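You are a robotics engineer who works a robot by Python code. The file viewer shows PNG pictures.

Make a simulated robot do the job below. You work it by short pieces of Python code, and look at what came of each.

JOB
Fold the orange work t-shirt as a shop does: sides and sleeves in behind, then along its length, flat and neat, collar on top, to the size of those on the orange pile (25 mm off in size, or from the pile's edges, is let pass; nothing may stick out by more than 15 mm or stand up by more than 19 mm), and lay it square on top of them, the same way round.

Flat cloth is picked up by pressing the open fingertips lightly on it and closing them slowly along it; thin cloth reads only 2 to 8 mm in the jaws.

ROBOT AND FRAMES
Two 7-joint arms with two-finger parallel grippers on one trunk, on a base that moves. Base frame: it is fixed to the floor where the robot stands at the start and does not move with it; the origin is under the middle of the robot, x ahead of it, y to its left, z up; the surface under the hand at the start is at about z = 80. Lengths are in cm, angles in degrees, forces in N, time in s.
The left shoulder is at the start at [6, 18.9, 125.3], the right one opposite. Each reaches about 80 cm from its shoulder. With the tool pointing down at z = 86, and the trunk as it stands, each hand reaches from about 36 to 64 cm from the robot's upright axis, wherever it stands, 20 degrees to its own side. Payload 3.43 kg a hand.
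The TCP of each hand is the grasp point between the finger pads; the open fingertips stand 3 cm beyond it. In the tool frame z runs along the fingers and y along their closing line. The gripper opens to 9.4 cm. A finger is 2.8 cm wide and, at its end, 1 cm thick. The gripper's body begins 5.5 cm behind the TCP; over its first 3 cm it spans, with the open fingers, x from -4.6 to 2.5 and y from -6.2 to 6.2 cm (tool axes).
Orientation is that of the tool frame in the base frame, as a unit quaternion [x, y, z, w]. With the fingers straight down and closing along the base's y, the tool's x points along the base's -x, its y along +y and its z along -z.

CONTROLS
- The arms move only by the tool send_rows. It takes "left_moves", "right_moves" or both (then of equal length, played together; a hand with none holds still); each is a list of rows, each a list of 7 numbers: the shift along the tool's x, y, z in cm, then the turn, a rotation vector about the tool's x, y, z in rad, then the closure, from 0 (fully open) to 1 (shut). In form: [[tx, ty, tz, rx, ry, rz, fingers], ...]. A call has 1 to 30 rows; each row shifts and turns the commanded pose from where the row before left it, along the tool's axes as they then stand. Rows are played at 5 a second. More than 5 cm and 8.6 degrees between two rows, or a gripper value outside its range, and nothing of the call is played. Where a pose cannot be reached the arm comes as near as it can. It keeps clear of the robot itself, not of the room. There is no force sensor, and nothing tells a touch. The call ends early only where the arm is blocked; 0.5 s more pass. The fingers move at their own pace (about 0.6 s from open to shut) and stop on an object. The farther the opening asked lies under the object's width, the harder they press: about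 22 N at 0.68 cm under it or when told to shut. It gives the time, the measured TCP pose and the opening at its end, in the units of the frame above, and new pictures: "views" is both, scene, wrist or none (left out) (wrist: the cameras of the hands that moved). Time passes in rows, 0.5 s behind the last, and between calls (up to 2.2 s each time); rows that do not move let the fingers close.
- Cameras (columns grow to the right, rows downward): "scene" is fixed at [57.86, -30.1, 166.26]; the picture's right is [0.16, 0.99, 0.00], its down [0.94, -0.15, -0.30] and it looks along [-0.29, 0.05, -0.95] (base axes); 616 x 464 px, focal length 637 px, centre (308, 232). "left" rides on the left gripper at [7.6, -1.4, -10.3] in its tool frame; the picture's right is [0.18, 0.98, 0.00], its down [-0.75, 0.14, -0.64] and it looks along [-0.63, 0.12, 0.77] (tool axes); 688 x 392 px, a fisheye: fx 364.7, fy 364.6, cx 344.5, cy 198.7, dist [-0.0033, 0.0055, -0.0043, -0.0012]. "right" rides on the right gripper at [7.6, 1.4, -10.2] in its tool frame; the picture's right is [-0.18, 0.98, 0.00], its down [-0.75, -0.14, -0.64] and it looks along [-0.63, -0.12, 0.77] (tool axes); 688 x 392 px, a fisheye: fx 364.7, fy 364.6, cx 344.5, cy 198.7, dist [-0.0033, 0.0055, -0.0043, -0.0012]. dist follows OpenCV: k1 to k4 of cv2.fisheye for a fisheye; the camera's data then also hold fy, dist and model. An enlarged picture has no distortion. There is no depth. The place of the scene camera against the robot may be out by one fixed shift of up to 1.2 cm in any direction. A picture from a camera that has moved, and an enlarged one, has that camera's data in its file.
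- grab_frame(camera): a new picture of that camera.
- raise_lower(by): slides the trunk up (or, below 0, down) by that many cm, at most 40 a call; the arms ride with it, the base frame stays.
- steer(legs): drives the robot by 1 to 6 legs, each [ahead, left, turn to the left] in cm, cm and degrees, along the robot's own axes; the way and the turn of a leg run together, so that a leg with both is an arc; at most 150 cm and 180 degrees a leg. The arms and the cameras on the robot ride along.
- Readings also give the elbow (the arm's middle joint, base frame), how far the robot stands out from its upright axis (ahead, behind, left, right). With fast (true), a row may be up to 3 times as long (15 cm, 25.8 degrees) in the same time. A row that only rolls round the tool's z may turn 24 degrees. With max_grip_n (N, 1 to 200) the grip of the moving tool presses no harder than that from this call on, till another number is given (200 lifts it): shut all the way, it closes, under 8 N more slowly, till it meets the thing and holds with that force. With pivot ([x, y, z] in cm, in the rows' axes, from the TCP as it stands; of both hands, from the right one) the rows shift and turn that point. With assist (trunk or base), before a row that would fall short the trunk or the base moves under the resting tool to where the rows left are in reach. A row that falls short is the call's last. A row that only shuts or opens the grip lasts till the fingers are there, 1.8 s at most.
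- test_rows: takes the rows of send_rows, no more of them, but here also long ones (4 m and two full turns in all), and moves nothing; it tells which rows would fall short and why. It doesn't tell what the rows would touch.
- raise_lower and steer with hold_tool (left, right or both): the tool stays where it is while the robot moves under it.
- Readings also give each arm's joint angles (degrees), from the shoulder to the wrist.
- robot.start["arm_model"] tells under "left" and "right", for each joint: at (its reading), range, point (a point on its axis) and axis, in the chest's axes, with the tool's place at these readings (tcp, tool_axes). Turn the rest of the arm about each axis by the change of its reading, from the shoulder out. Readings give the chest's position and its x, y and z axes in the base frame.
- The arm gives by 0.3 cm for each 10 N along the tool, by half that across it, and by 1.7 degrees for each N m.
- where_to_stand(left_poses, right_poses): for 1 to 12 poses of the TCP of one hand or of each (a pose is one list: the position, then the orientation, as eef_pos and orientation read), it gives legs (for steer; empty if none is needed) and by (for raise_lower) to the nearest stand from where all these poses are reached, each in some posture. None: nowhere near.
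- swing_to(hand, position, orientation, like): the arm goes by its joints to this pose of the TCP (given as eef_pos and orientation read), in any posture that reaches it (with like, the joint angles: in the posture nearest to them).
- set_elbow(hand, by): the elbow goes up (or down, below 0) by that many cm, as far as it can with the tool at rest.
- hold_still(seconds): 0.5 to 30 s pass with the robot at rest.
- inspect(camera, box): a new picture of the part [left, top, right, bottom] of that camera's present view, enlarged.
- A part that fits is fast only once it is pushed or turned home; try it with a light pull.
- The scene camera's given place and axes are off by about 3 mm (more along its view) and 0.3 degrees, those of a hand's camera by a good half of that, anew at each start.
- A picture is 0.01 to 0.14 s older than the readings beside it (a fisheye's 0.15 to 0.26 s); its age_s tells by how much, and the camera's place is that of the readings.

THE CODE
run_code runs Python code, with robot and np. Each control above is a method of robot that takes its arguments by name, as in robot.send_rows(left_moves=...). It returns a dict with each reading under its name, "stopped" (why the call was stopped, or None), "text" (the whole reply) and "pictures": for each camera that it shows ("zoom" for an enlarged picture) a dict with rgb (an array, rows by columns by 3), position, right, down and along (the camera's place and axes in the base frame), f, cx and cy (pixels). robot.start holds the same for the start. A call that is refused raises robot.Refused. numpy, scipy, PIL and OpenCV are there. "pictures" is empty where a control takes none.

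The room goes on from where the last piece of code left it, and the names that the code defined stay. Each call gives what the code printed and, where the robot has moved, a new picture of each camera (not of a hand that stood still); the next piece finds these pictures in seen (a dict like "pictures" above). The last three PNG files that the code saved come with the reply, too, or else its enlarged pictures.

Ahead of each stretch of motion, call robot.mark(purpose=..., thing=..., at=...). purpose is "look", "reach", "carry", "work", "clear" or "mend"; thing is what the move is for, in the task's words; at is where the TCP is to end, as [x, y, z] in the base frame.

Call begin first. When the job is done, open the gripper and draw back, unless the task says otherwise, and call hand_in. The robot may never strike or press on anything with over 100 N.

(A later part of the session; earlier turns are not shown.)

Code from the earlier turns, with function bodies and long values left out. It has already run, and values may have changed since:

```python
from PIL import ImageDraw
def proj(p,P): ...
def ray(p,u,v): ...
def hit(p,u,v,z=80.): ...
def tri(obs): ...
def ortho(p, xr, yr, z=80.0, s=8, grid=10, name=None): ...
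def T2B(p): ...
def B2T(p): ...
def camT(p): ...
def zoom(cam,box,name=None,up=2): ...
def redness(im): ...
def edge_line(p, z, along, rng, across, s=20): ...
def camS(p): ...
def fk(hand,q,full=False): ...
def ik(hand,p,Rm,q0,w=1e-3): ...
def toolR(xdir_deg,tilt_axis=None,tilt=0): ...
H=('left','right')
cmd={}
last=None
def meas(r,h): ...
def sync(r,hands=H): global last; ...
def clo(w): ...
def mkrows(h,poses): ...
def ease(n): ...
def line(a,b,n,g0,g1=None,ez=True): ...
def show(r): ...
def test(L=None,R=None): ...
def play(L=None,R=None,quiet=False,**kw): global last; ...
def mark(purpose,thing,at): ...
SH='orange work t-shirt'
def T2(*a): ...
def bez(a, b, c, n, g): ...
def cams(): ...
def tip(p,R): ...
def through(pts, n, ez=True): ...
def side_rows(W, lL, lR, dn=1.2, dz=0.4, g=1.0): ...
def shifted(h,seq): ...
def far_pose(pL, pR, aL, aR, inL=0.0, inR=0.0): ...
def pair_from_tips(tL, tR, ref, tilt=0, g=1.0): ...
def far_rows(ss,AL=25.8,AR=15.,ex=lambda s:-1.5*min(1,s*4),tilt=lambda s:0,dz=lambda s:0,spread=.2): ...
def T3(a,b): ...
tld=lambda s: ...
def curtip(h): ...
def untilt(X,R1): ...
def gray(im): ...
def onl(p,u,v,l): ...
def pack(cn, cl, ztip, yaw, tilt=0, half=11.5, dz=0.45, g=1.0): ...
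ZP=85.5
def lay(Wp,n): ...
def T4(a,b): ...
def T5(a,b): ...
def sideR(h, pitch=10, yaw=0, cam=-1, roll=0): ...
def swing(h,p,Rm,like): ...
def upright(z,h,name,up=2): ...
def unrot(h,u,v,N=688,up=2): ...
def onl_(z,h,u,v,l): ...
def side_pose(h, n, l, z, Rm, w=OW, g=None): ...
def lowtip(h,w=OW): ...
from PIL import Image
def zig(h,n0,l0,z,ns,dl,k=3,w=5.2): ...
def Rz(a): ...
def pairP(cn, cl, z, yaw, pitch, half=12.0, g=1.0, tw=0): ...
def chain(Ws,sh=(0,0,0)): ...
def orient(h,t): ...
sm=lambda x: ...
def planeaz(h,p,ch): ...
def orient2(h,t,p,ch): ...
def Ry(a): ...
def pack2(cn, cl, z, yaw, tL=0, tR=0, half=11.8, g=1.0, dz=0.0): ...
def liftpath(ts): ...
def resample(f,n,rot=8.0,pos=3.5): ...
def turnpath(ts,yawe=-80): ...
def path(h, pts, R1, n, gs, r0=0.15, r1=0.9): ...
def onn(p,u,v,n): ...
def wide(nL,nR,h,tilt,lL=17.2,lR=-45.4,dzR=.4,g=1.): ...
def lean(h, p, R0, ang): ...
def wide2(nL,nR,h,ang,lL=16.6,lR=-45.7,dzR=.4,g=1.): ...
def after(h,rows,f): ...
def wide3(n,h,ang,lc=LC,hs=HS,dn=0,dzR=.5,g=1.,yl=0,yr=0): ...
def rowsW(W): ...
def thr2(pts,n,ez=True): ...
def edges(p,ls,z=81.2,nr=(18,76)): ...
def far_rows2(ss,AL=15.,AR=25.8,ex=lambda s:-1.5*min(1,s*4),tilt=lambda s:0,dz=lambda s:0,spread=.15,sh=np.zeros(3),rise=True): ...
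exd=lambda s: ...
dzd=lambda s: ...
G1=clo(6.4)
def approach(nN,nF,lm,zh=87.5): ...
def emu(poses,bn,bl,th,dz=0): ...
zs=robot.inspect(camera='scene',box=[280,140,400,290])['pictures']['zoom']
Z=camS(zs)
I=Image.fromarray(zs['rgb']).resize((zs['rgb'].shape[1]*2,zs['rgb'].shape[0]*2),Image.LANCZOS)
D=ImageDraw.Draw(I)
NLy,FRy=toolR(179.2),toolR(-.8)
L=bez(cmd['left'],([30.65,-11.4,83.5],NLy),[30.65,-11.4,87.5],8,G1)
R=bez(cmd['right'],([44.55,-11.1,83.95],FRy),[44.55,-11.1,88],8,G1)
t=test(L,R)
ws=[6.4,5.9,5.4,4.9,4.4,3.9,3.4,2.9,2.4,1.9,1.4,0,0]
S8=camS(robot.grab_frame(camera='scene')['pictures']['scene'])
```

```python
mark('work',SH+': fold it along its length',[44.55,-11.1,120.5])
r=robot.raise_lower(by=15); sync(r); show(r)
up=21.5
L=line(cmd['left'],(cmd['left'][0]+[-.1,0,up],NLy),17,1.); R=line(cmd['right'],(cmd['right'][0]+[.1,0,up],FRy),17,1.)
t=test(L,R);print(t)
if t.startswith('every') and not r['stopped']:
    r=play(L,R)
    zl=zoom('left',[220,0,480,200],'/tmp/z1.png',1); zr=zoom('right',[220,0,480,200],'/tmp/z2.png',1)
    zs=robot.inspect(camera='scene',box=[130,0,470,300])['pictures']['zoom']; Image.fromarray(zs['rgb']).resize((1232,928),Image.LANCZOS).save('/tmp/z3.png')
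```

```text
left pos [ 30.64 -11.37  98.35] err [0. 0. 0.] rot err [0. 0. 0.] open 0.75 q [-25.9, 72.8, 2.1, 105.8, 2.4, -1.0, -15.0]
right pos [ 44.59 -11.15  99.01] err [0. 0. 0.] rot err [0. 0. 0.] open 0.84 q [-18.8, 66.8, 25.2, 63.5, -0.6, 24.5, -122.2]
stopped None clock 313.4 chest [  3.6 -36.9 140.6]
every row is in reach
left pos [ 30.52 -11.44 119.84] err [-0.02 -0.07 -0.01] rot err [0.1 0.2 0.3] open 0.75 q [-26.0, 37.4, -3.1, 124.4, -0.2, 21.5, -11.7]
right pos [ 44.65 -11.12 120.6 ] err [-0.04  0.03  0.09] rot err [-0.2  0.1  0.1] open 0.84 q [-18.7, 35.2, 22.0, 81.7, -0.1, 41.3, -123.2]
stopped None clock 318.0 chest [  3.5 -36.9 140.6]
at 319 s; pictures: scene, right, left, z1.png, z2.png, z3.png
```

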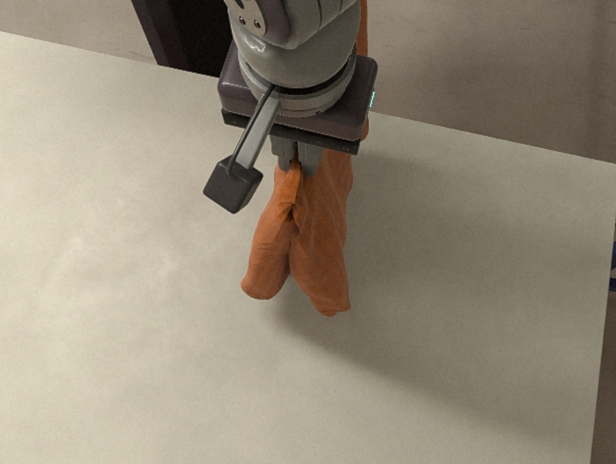

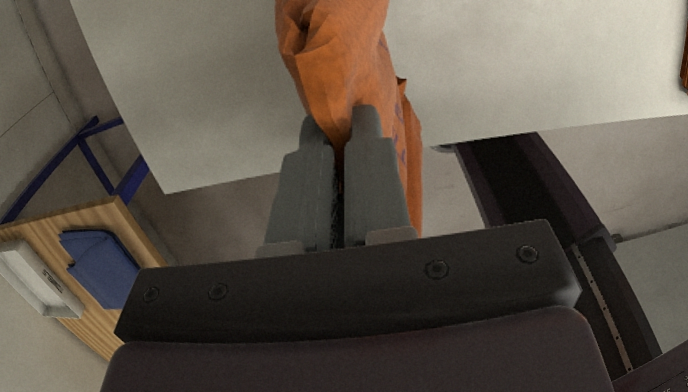

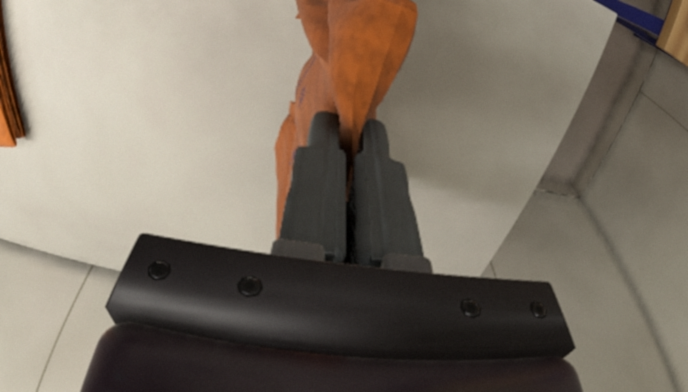

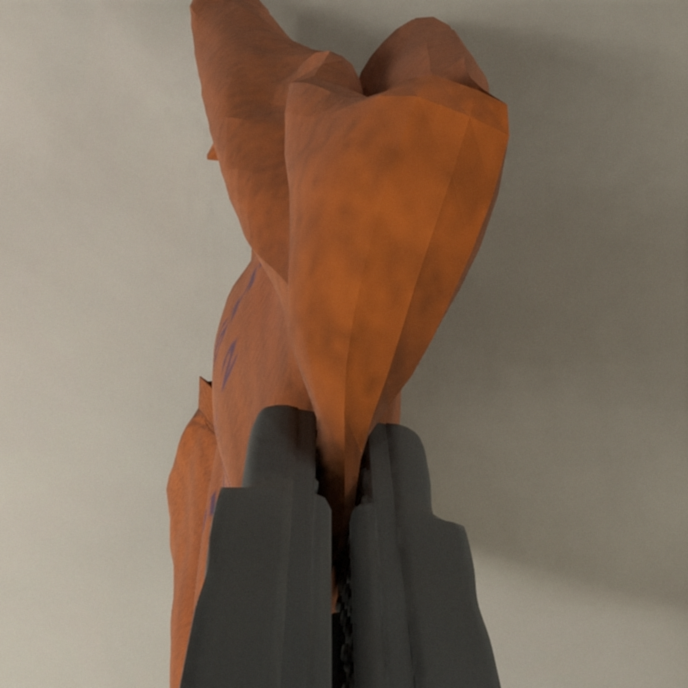

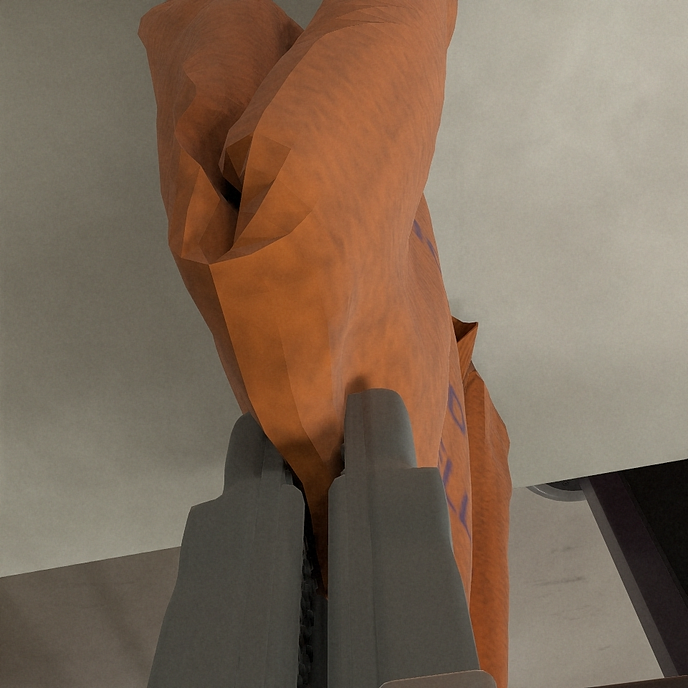

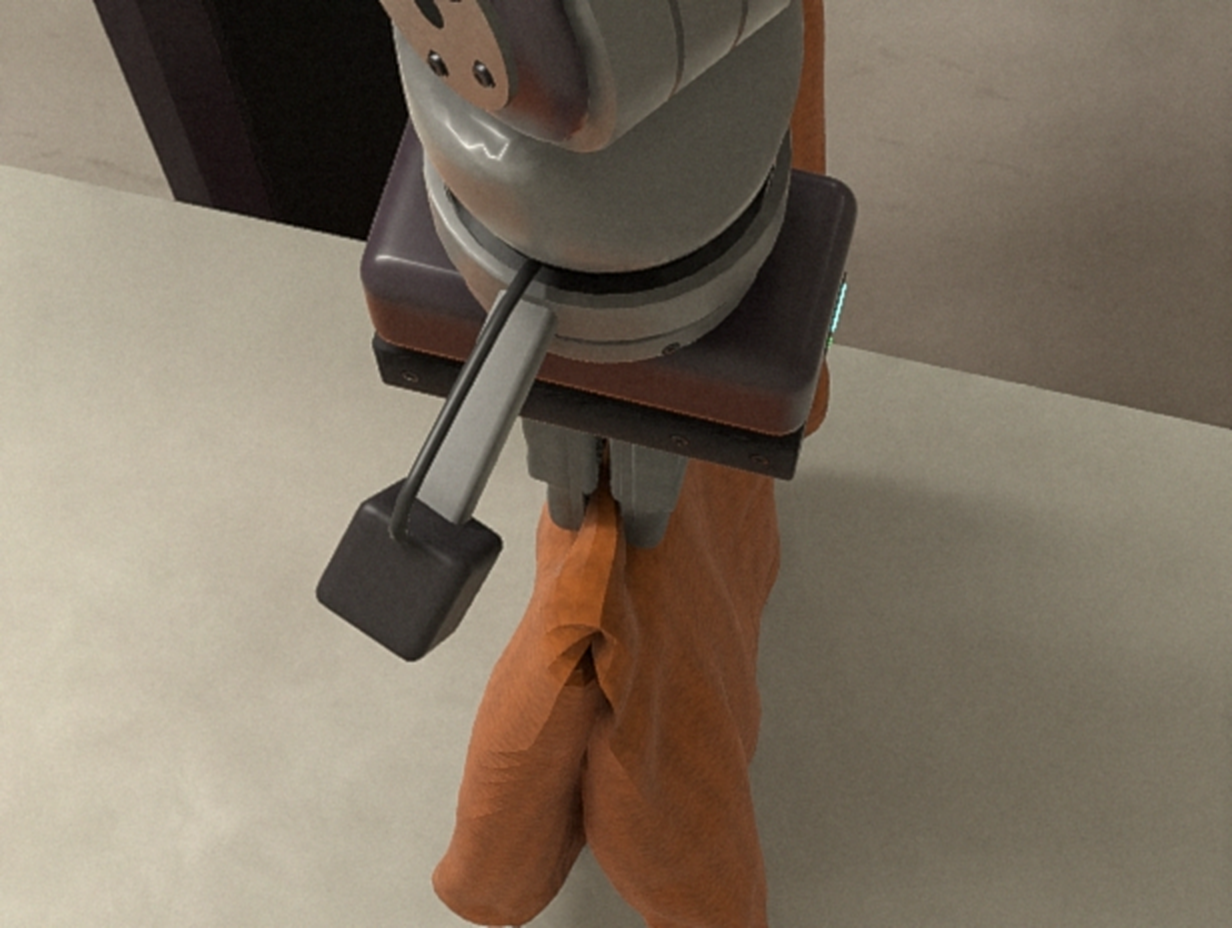

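```python
chest=B2T(last['chest position']); TH0=last['robot x, y, heading'][2]+22.6; print(TH0)
c0=(curtip('left')+curtip('right'))/2; HALF=7.08; print(c0)
c1=chest[:2]+Rz(TH0)[:2,:2]@np.array([33,0])
LR=[]
for t_ in ease(13):
    c=c0[:2]+(c1-c0[:2])*t_
    LR.append(pack(c[0],c[1],c0[2]+4.5*sm(t_*1.6),89+(TH0+1.5-89)*t_,tilt=5*t_,half=HALF,dz=.65))
L=[a for a,b in LR];R=[b for a,b in LR]
t=test(L,R);print(t)
if t.startswith('every'):
    mark('carry',SH,[57,-93,91])
    r=play(L,R)
    zl=zoom('left',[200,0,500,220],'/tmp/z1.png',1); zr=zoom('right',[200,0,500,220],'/tmp/z2.png',1)
    zs=robot.inspect(camera='scene',box=[60,0,400,255])['pictures']['zoom']; ZS4=camS(zs); Image.fromarray(zs['rgb']).resize((1232,928),Image.LANCZOS).save('/tmp/z3.png')
```

```text
37.400000000000006
[ 37.61532937 -11.25919609 117.18      ]
every row is in reach
left pos [ 25.43 -11.37 124.43] err [-0.03 -0.16  0.09] rot err [0.  0.1 0.3] open 0.75 q [-22.4, 26.5, -2.8, 131.3, 3.9, 29.7, -69.4]
right pos [ 34.31 -22.28 125.06] err [-0.05 -0.05  0.07] rot err [ 0.2  0.  -0. ] open 0.81 q [-21.9, 7.8, 29.3, 111.7, 3.2, 35.7, -72.3]
stopped None clock 322.1 chest [  3.4 -37.  140.6]
at 323 s; pictures: scene, right, left, z1.png, z2.png, z3.png
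```

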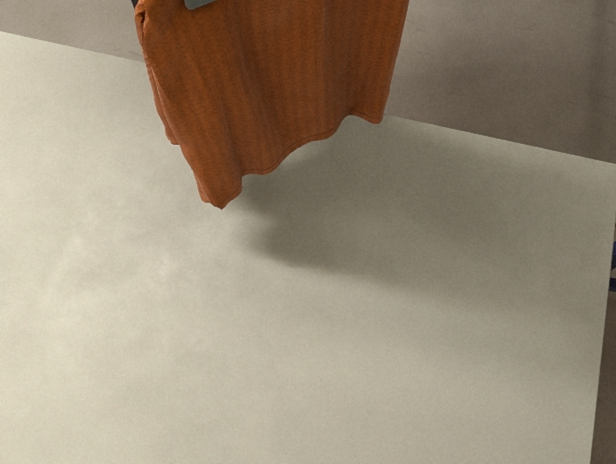

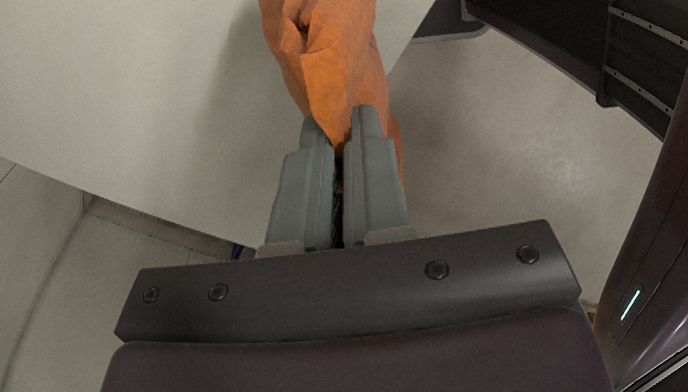

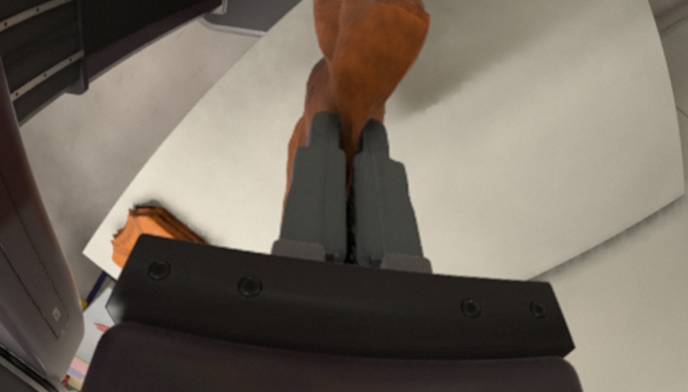

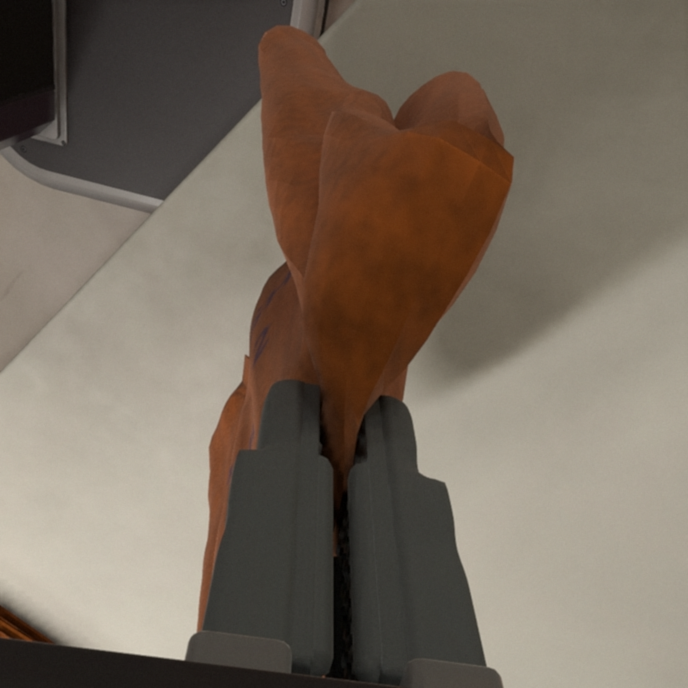

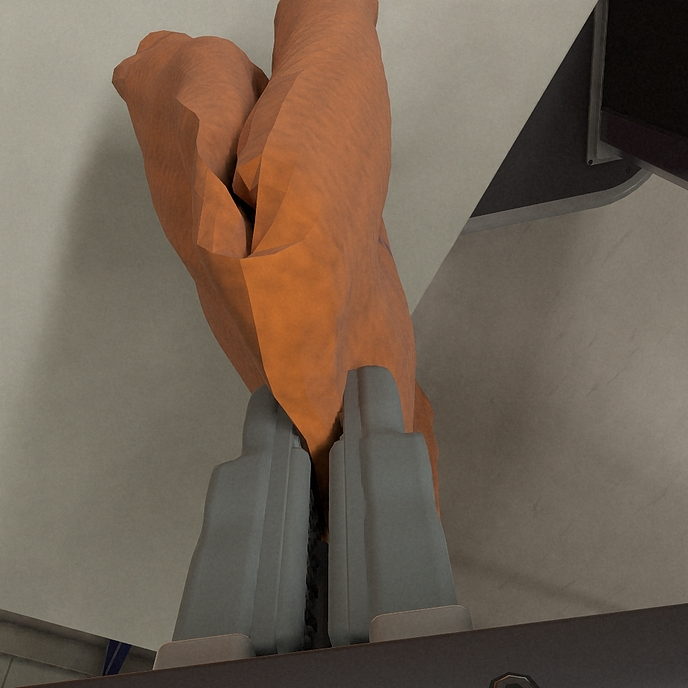

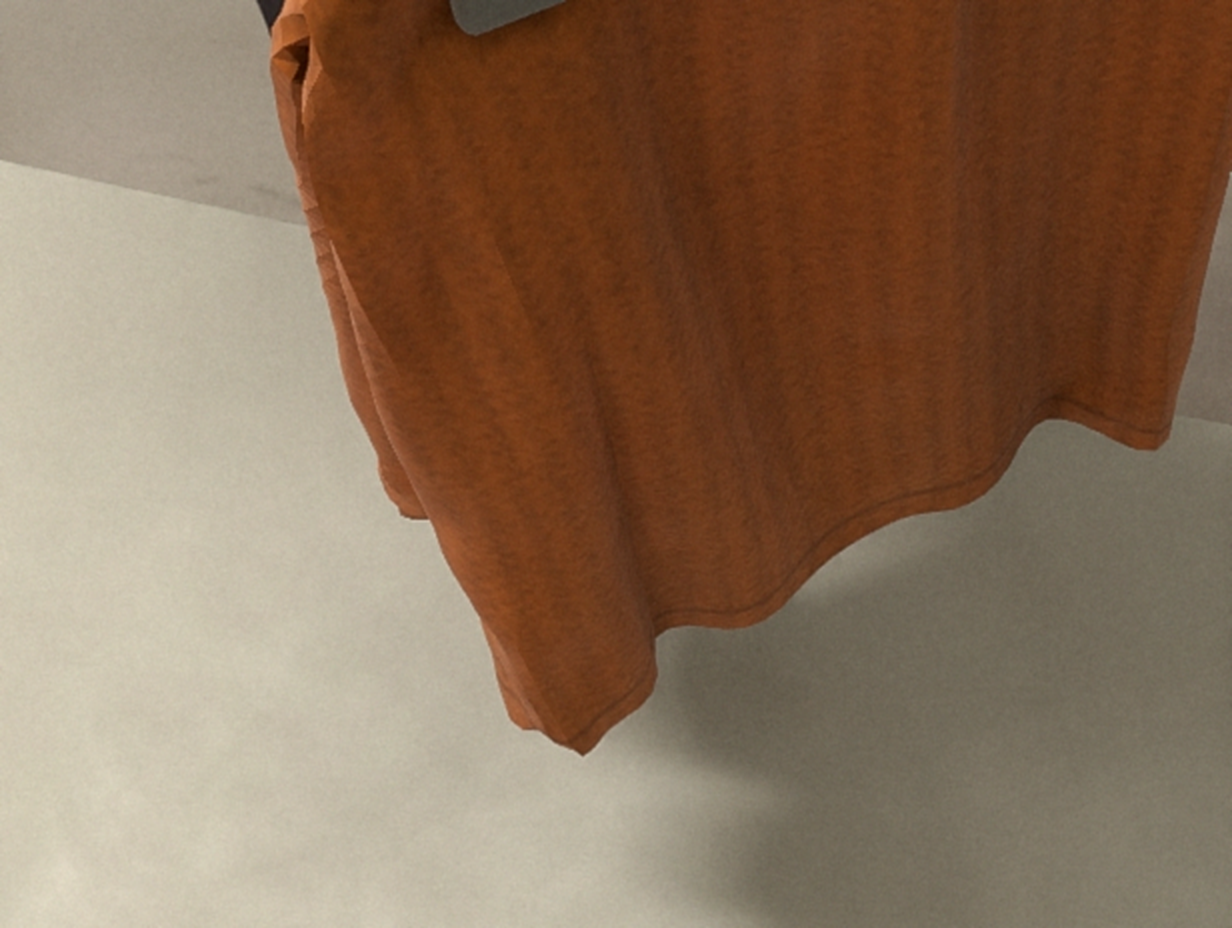

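```python
C=cams(); zt=curtip('left')[2]+.3
a,b=hit(C['scene'],222,208,zt-30),hit(C['scene'],383,122,zt-30); print('hem corners',a.round(1),b.round(1),np.linalg.norm(a-b).round(1))
c0=(curtip('left')+curtip('right'))/2; print([(Rz(-TH0-1.5)@(x-c0)).round(1) for x in (a,b)])
chest=B2T(last['chest position'])
Dv=np.array([-8,-86.3,0])-chest*[1,1,0]; leg=Rz(-TH0/2)@Dv/np.sinc(np.radians(TH0/2)/np.pi); print(leg)
mark('carry',SH,[57,-93,91])
r=robot.steer(legs=[[float(leg[0]),float(leg[1]),float(-TH0)]]); sync(r); show(r); print(r['robot x, y, heading'])
print(curtip('left'),curtip('right'))
C12=cams() if False else {k_:camT(robot.grab_frame(camera=k_)['pictures'][k_]) for k_ in H}
a=ortho(C12['left'],(16,66),(-108,-64),z=85.3,s=14,grid=2); b=ortho(C12['right'],(16,66),(-108,-64),z=85.7,s=14,grid=2)
Image.fromarray(np.hstack([a,b])).save('/tmp/o2.png')
```

```text
hem corners [ 43.  -21.5  91.7] [26.8 -4.4 91.7] 23.6
[array([  7.5, -12. , -30. ]), array([  5.6,  11.5, -30. ])]
[-27.07285449 -43.81086094   0.        ]
left pos [ 25.42 -79.03 124.3 ] err [0. 0. 0.] rot err [0. 0. 0.] open 0.72 q [-22.3, 26.7, -2.8, 131.1, 3.9, 29.6, -69.4]
right pos [ 25.88 -93.17 125.03] err [0. 0. 0.] rot err [0. 0. 0.] open 0.78 q [-21.8, 8.0, 29.2, 111.6, 3.3, 35.8, -72.5]
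stopped None clock 326.6 chest [ -7.7 -86.2 140.6]
[-40.6, -76.79, -22.4]
[ 25.16001945 -79.03845664 121.31152919] [ 25.61205438 -93.16573006 122.04212979]
at 327 s; pictures: scene, right, left, o2.png
```

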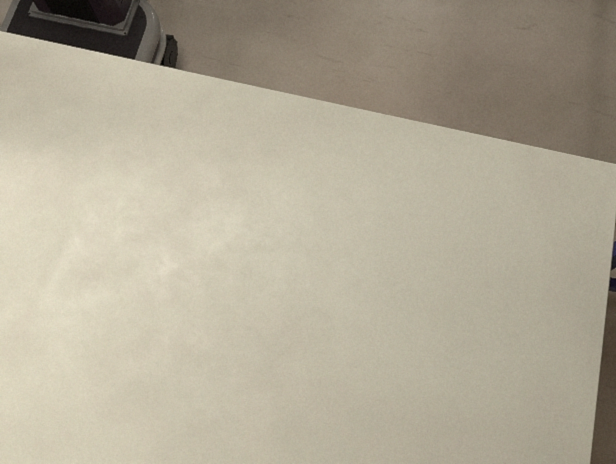

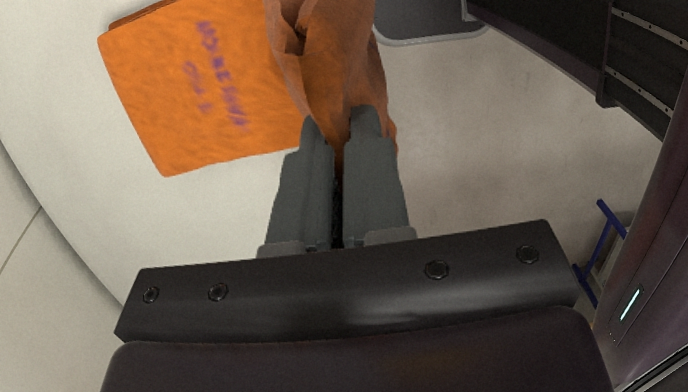

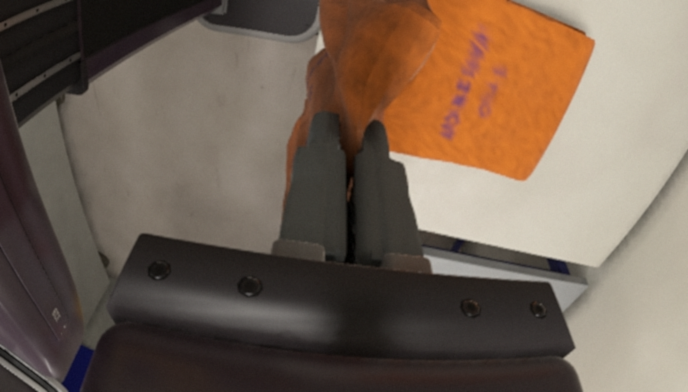

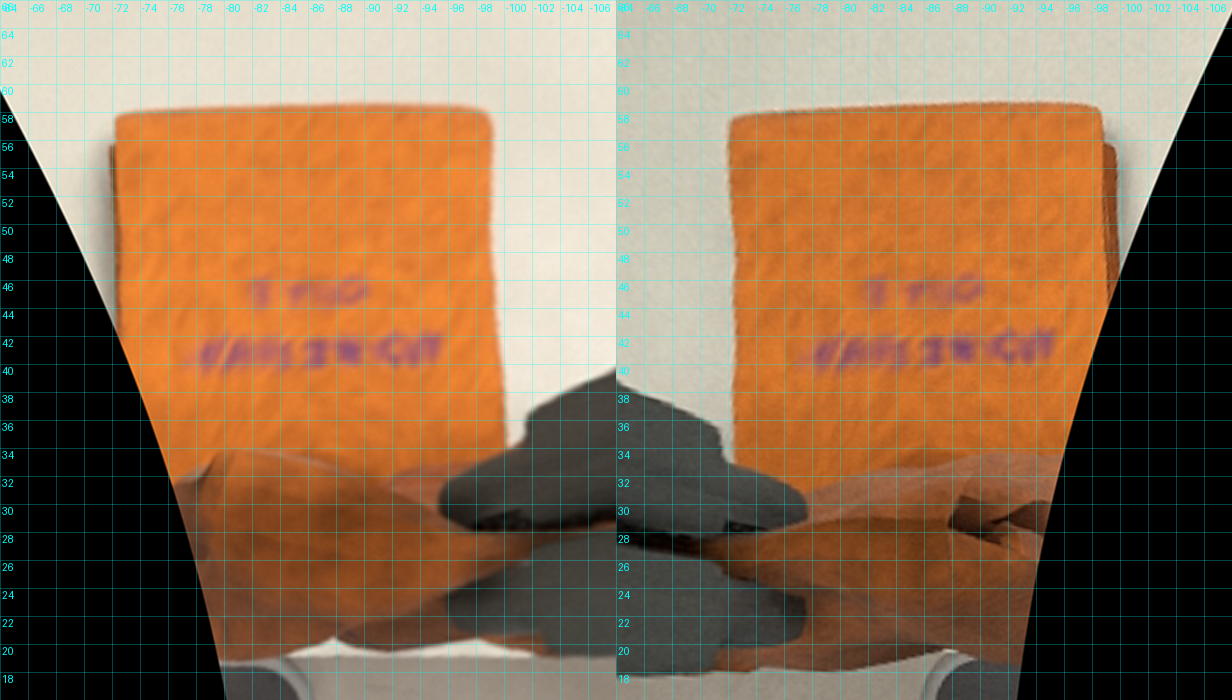

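```python
def lay2(Wp,n):
    LR=[pack(w[0],w[1],ZP+w[2],w[3],tilt=w[4],half=HALF,dz=.65) for w in through(Wp,n)]
    return [a for a,b in LR],[b for a,b in LR]
c0=(curtip('left')+curtip('right'))/2; print(c0)
for nb,tb in ((17,8),(18,10),(19,10)):
    L,R=lay2([[c0[0],c0[1],c0[2]-ZP,1.8,5],[nb+2.5,-86.5,35,1.6,tb-2],[nb,-86.8,32,1.5,tb],[nb,-86.8,27,1.5,tb]],11)
    t=test(L,R);print(nb,t)
    if t.startswith('every'): break
if t.startswith('every'):
    r=play(L,R)
    zl=zoom('left',[220,0,520,200],'/tmp/z1.png',2); zr=zoom('right',[160,0,460,200],'/tmp/z2.png',2)
```

```text
[ 25.38603692 -86.10209335 121.67682949]
17 every row is in reach
left pos [ 17.13 -79.86 115.18] err [-0.11 -0.15  0.03] rot err [0.2 0.1 0.3] open 0.72 q [-29.7, 30.2, 15.3, 134.5, 30.2, 8.0, -89.1]
right pos [ 17.48 -94.07 115.73] err [-0.12 -0.2  -0.07] rot err [ 0.2 -0.2  0. ] open 0.78 q [-26.7, 9.7, 44.1, 118.3, 13.5, 15.1, -77.9]
stopped None clock 331.3 chest [ -7.8 -86.4 140.2]
at 333 s; pictures: scene, right, left, z1.png, z2.png
```

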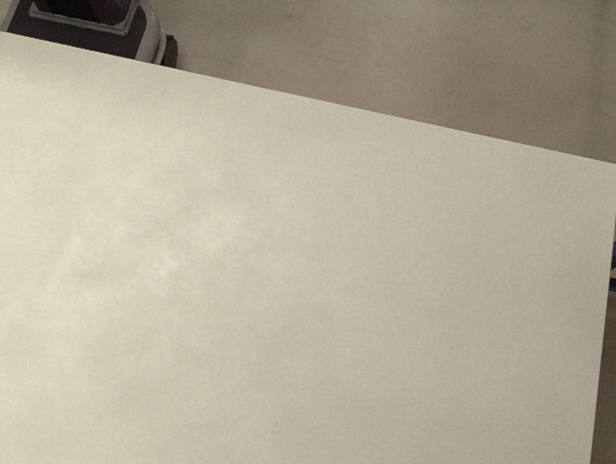

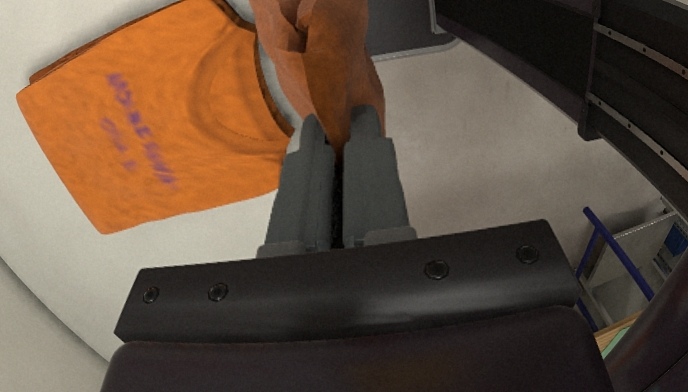

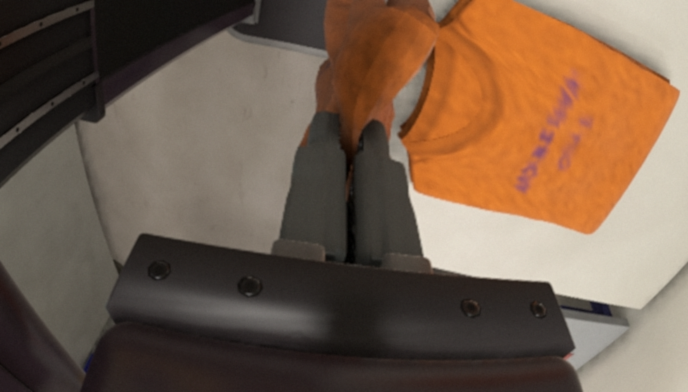

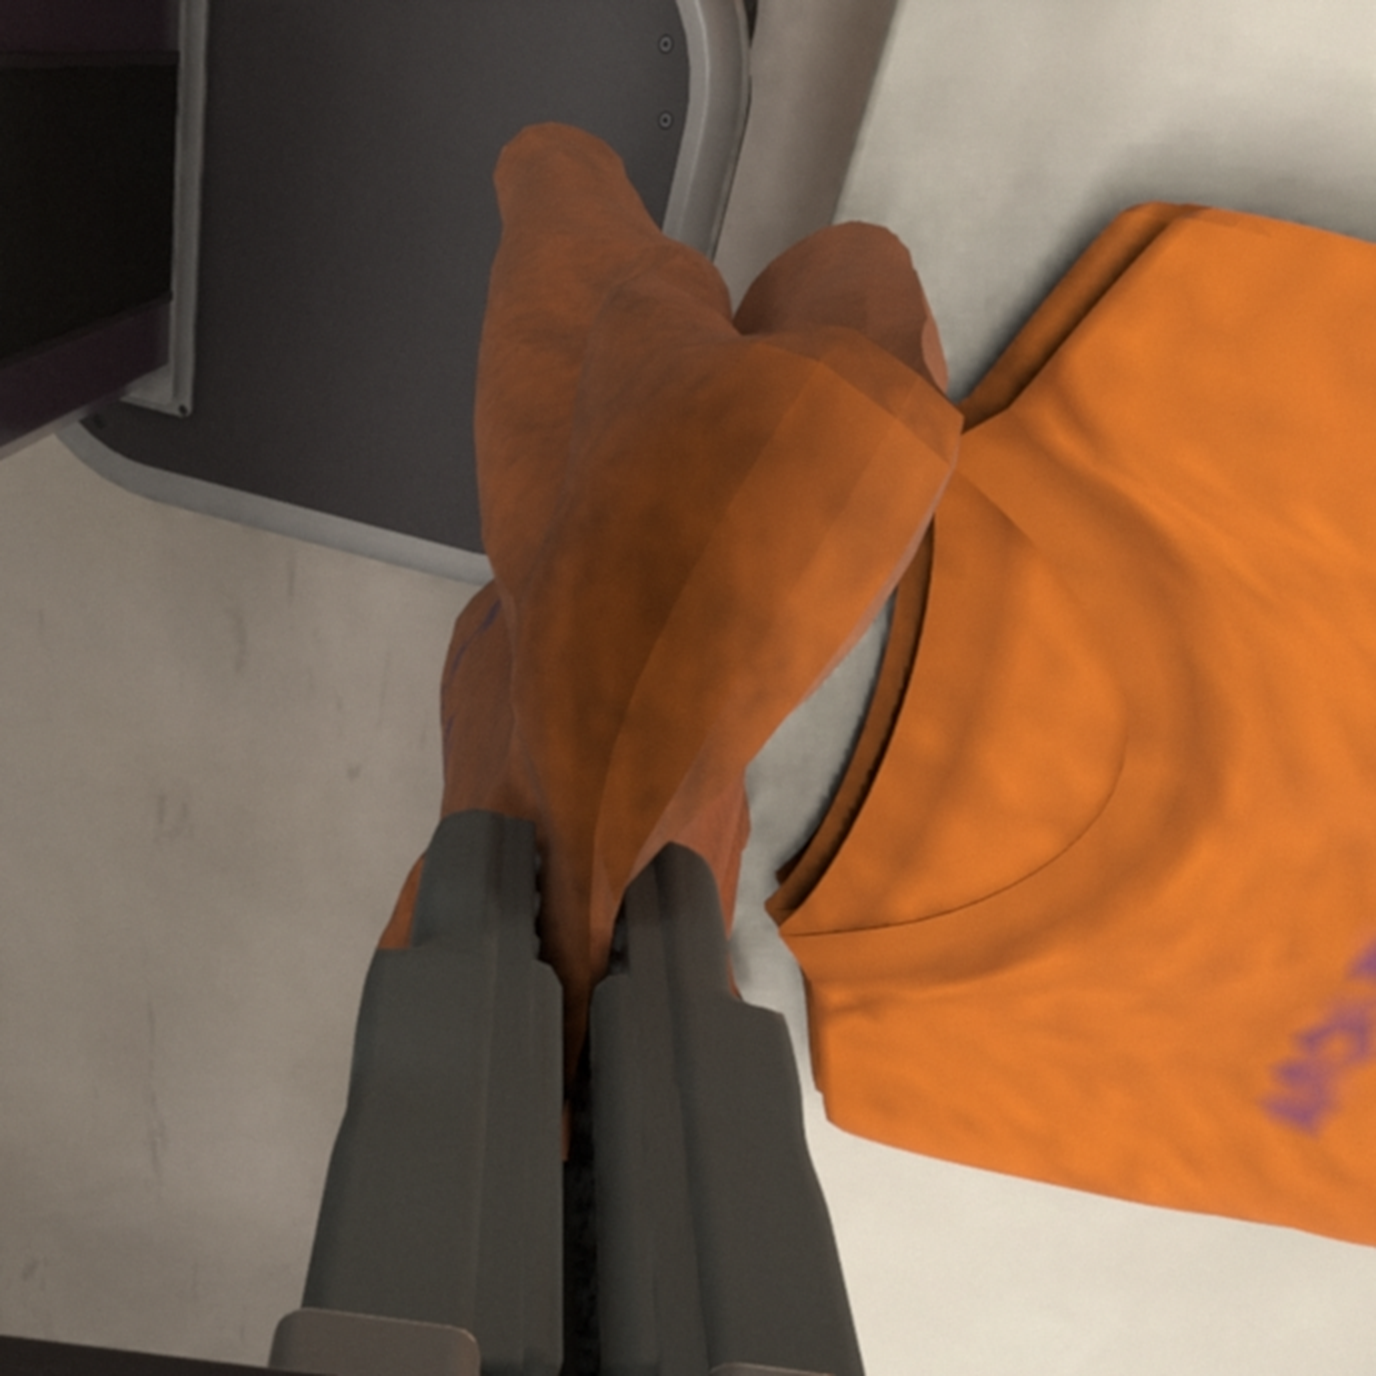

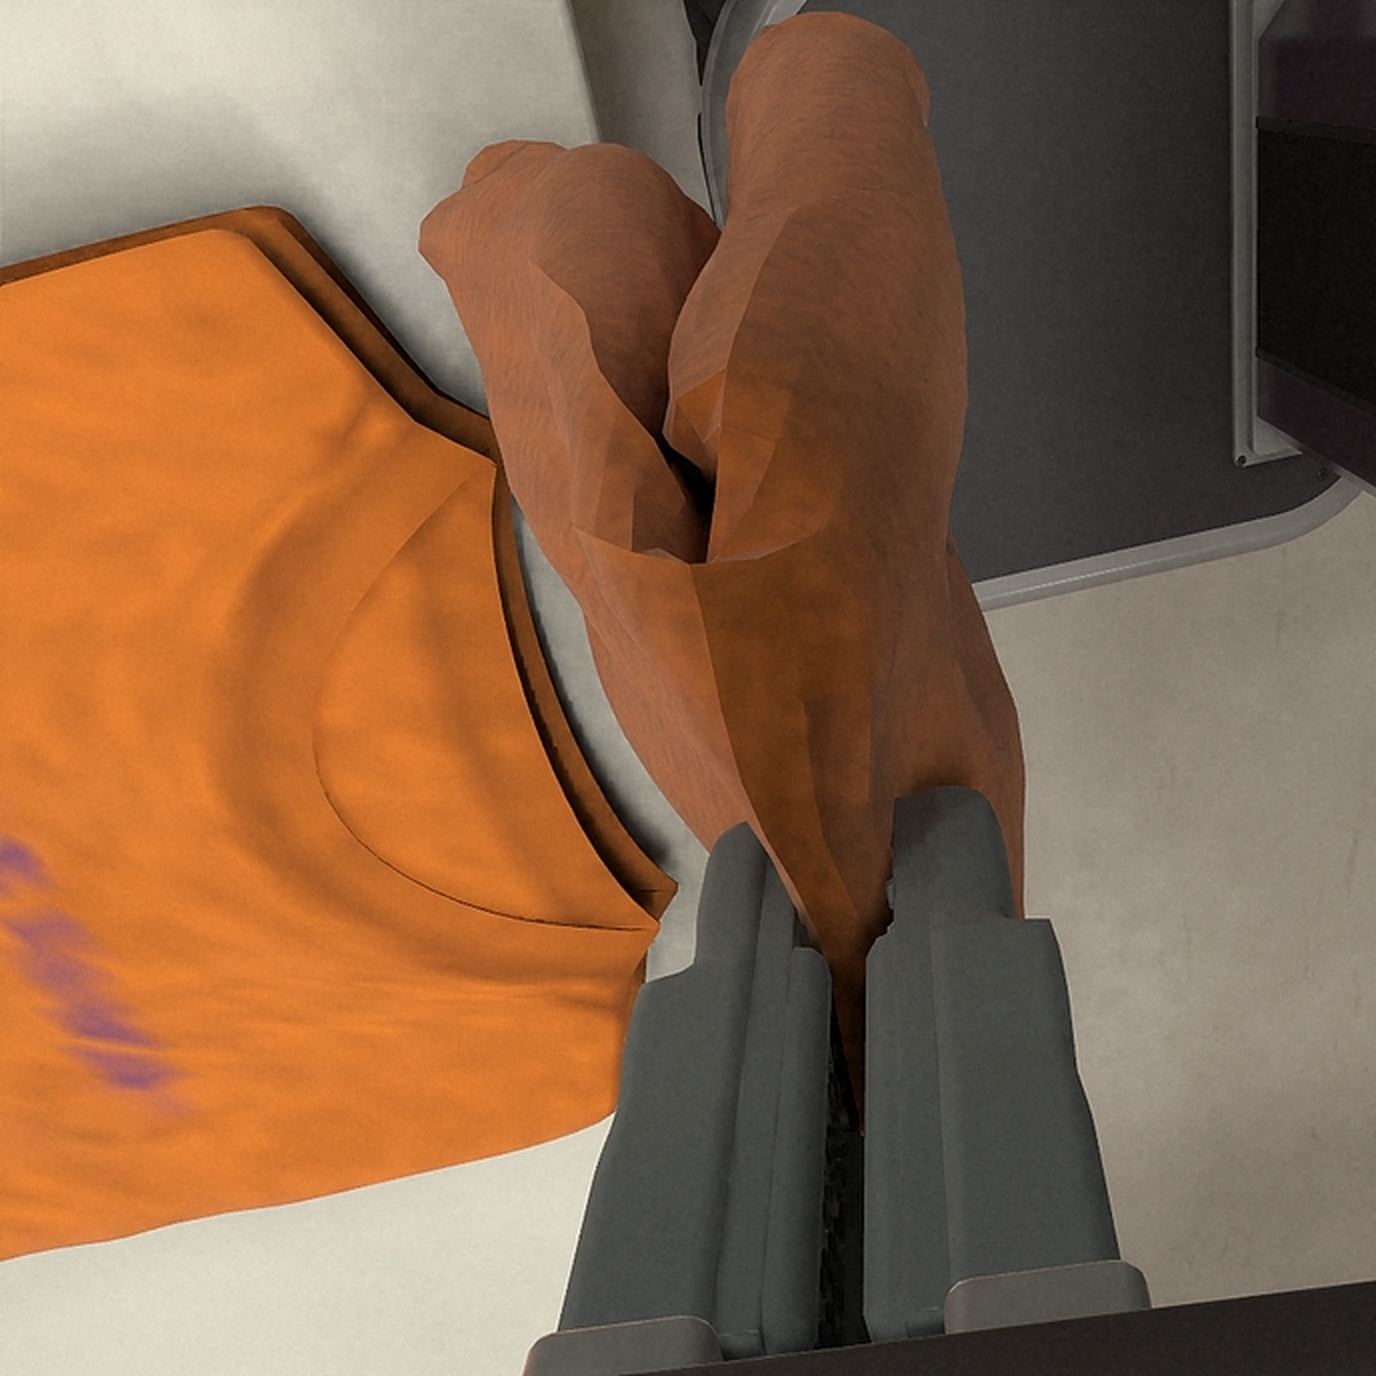

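```python
r=robot.steer(legs=[[11.5,0,0]]); sync(r); show(r)
c0=(curtip('left')+curtip('right'))/2; print(c0)
L,R=lay2([[c0[0],c0[1],c0[2]-ZP,1.5,10],[36,-86.6,25.3,1.5,10],[42,-86.4,21.2,1.5,10],[47,-86.2,16,1.5,10]],14)
t=test(L,R);print(t)
if t.startswith('every') and not r['stopped']:
    r=play(L,R)
    zr=zoom('right',[200,0,560,240],'/tmp/z1.png',2); zl=zoom('left',[130,0,490,240],'/tmp/z2.png',2)
    C={k_:camT(robot.grab_frame(camera=k_)['pictures'][k_]) for k_ in H}
    a=ortho(C['left'],(16,66),(-108,-64),z=87.0,s=14,grid=2); b=ortho(C['right'],(16,66),(-108,-64),z=87.5,s=14,grid=2)
    Image.fromarray(np.hstack([a,b])).save('/tmp/o2.png')
```

```text
left pos [ 28.71 -79.82 115.25] err [0. 0. 0.] rot err [0. 0. 0.] open 0.72 q [-29.7, 29.9, 15.5, 134.6, 30.4, 7.9, -89.2]
right pos [ 29.03 -94.06 115.82] err [0. 0. 0.] rot err [0. 0. 0.] open 0.78 q [-26.6, 9.5, 44.1, 118.5, 13.5, 15.1, -77.9]
stopped None clock 334.5 chest [  3.8 -86.4 140.2]
[ 28.45408736 -86.9418082  112.56347924]
every row is in reach
left pos [ 47.32 -79.02 104.04] err [-0.01  0.09 -0.09] rot err [0.1 0.2 0.1] open 0.72 q [-16.0, 68.0, 2.3, 91.1, 6.0, 28.4, -78.3]
right pos [ 47.8  -93.21 104.71] err [ 0.09  0.06 -0.07] rot err [ 0.  -0.   0.1] open 0.78 q [-15.9, 53.7, 30.6, 71.8, 4.7, 33.4, -79.6]
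stopped None clock 337.9 chest [  3.9 -86.3 140.8]
at 338 s; pictures: scene, right, left, z1.png, z2.png, o2.png
```

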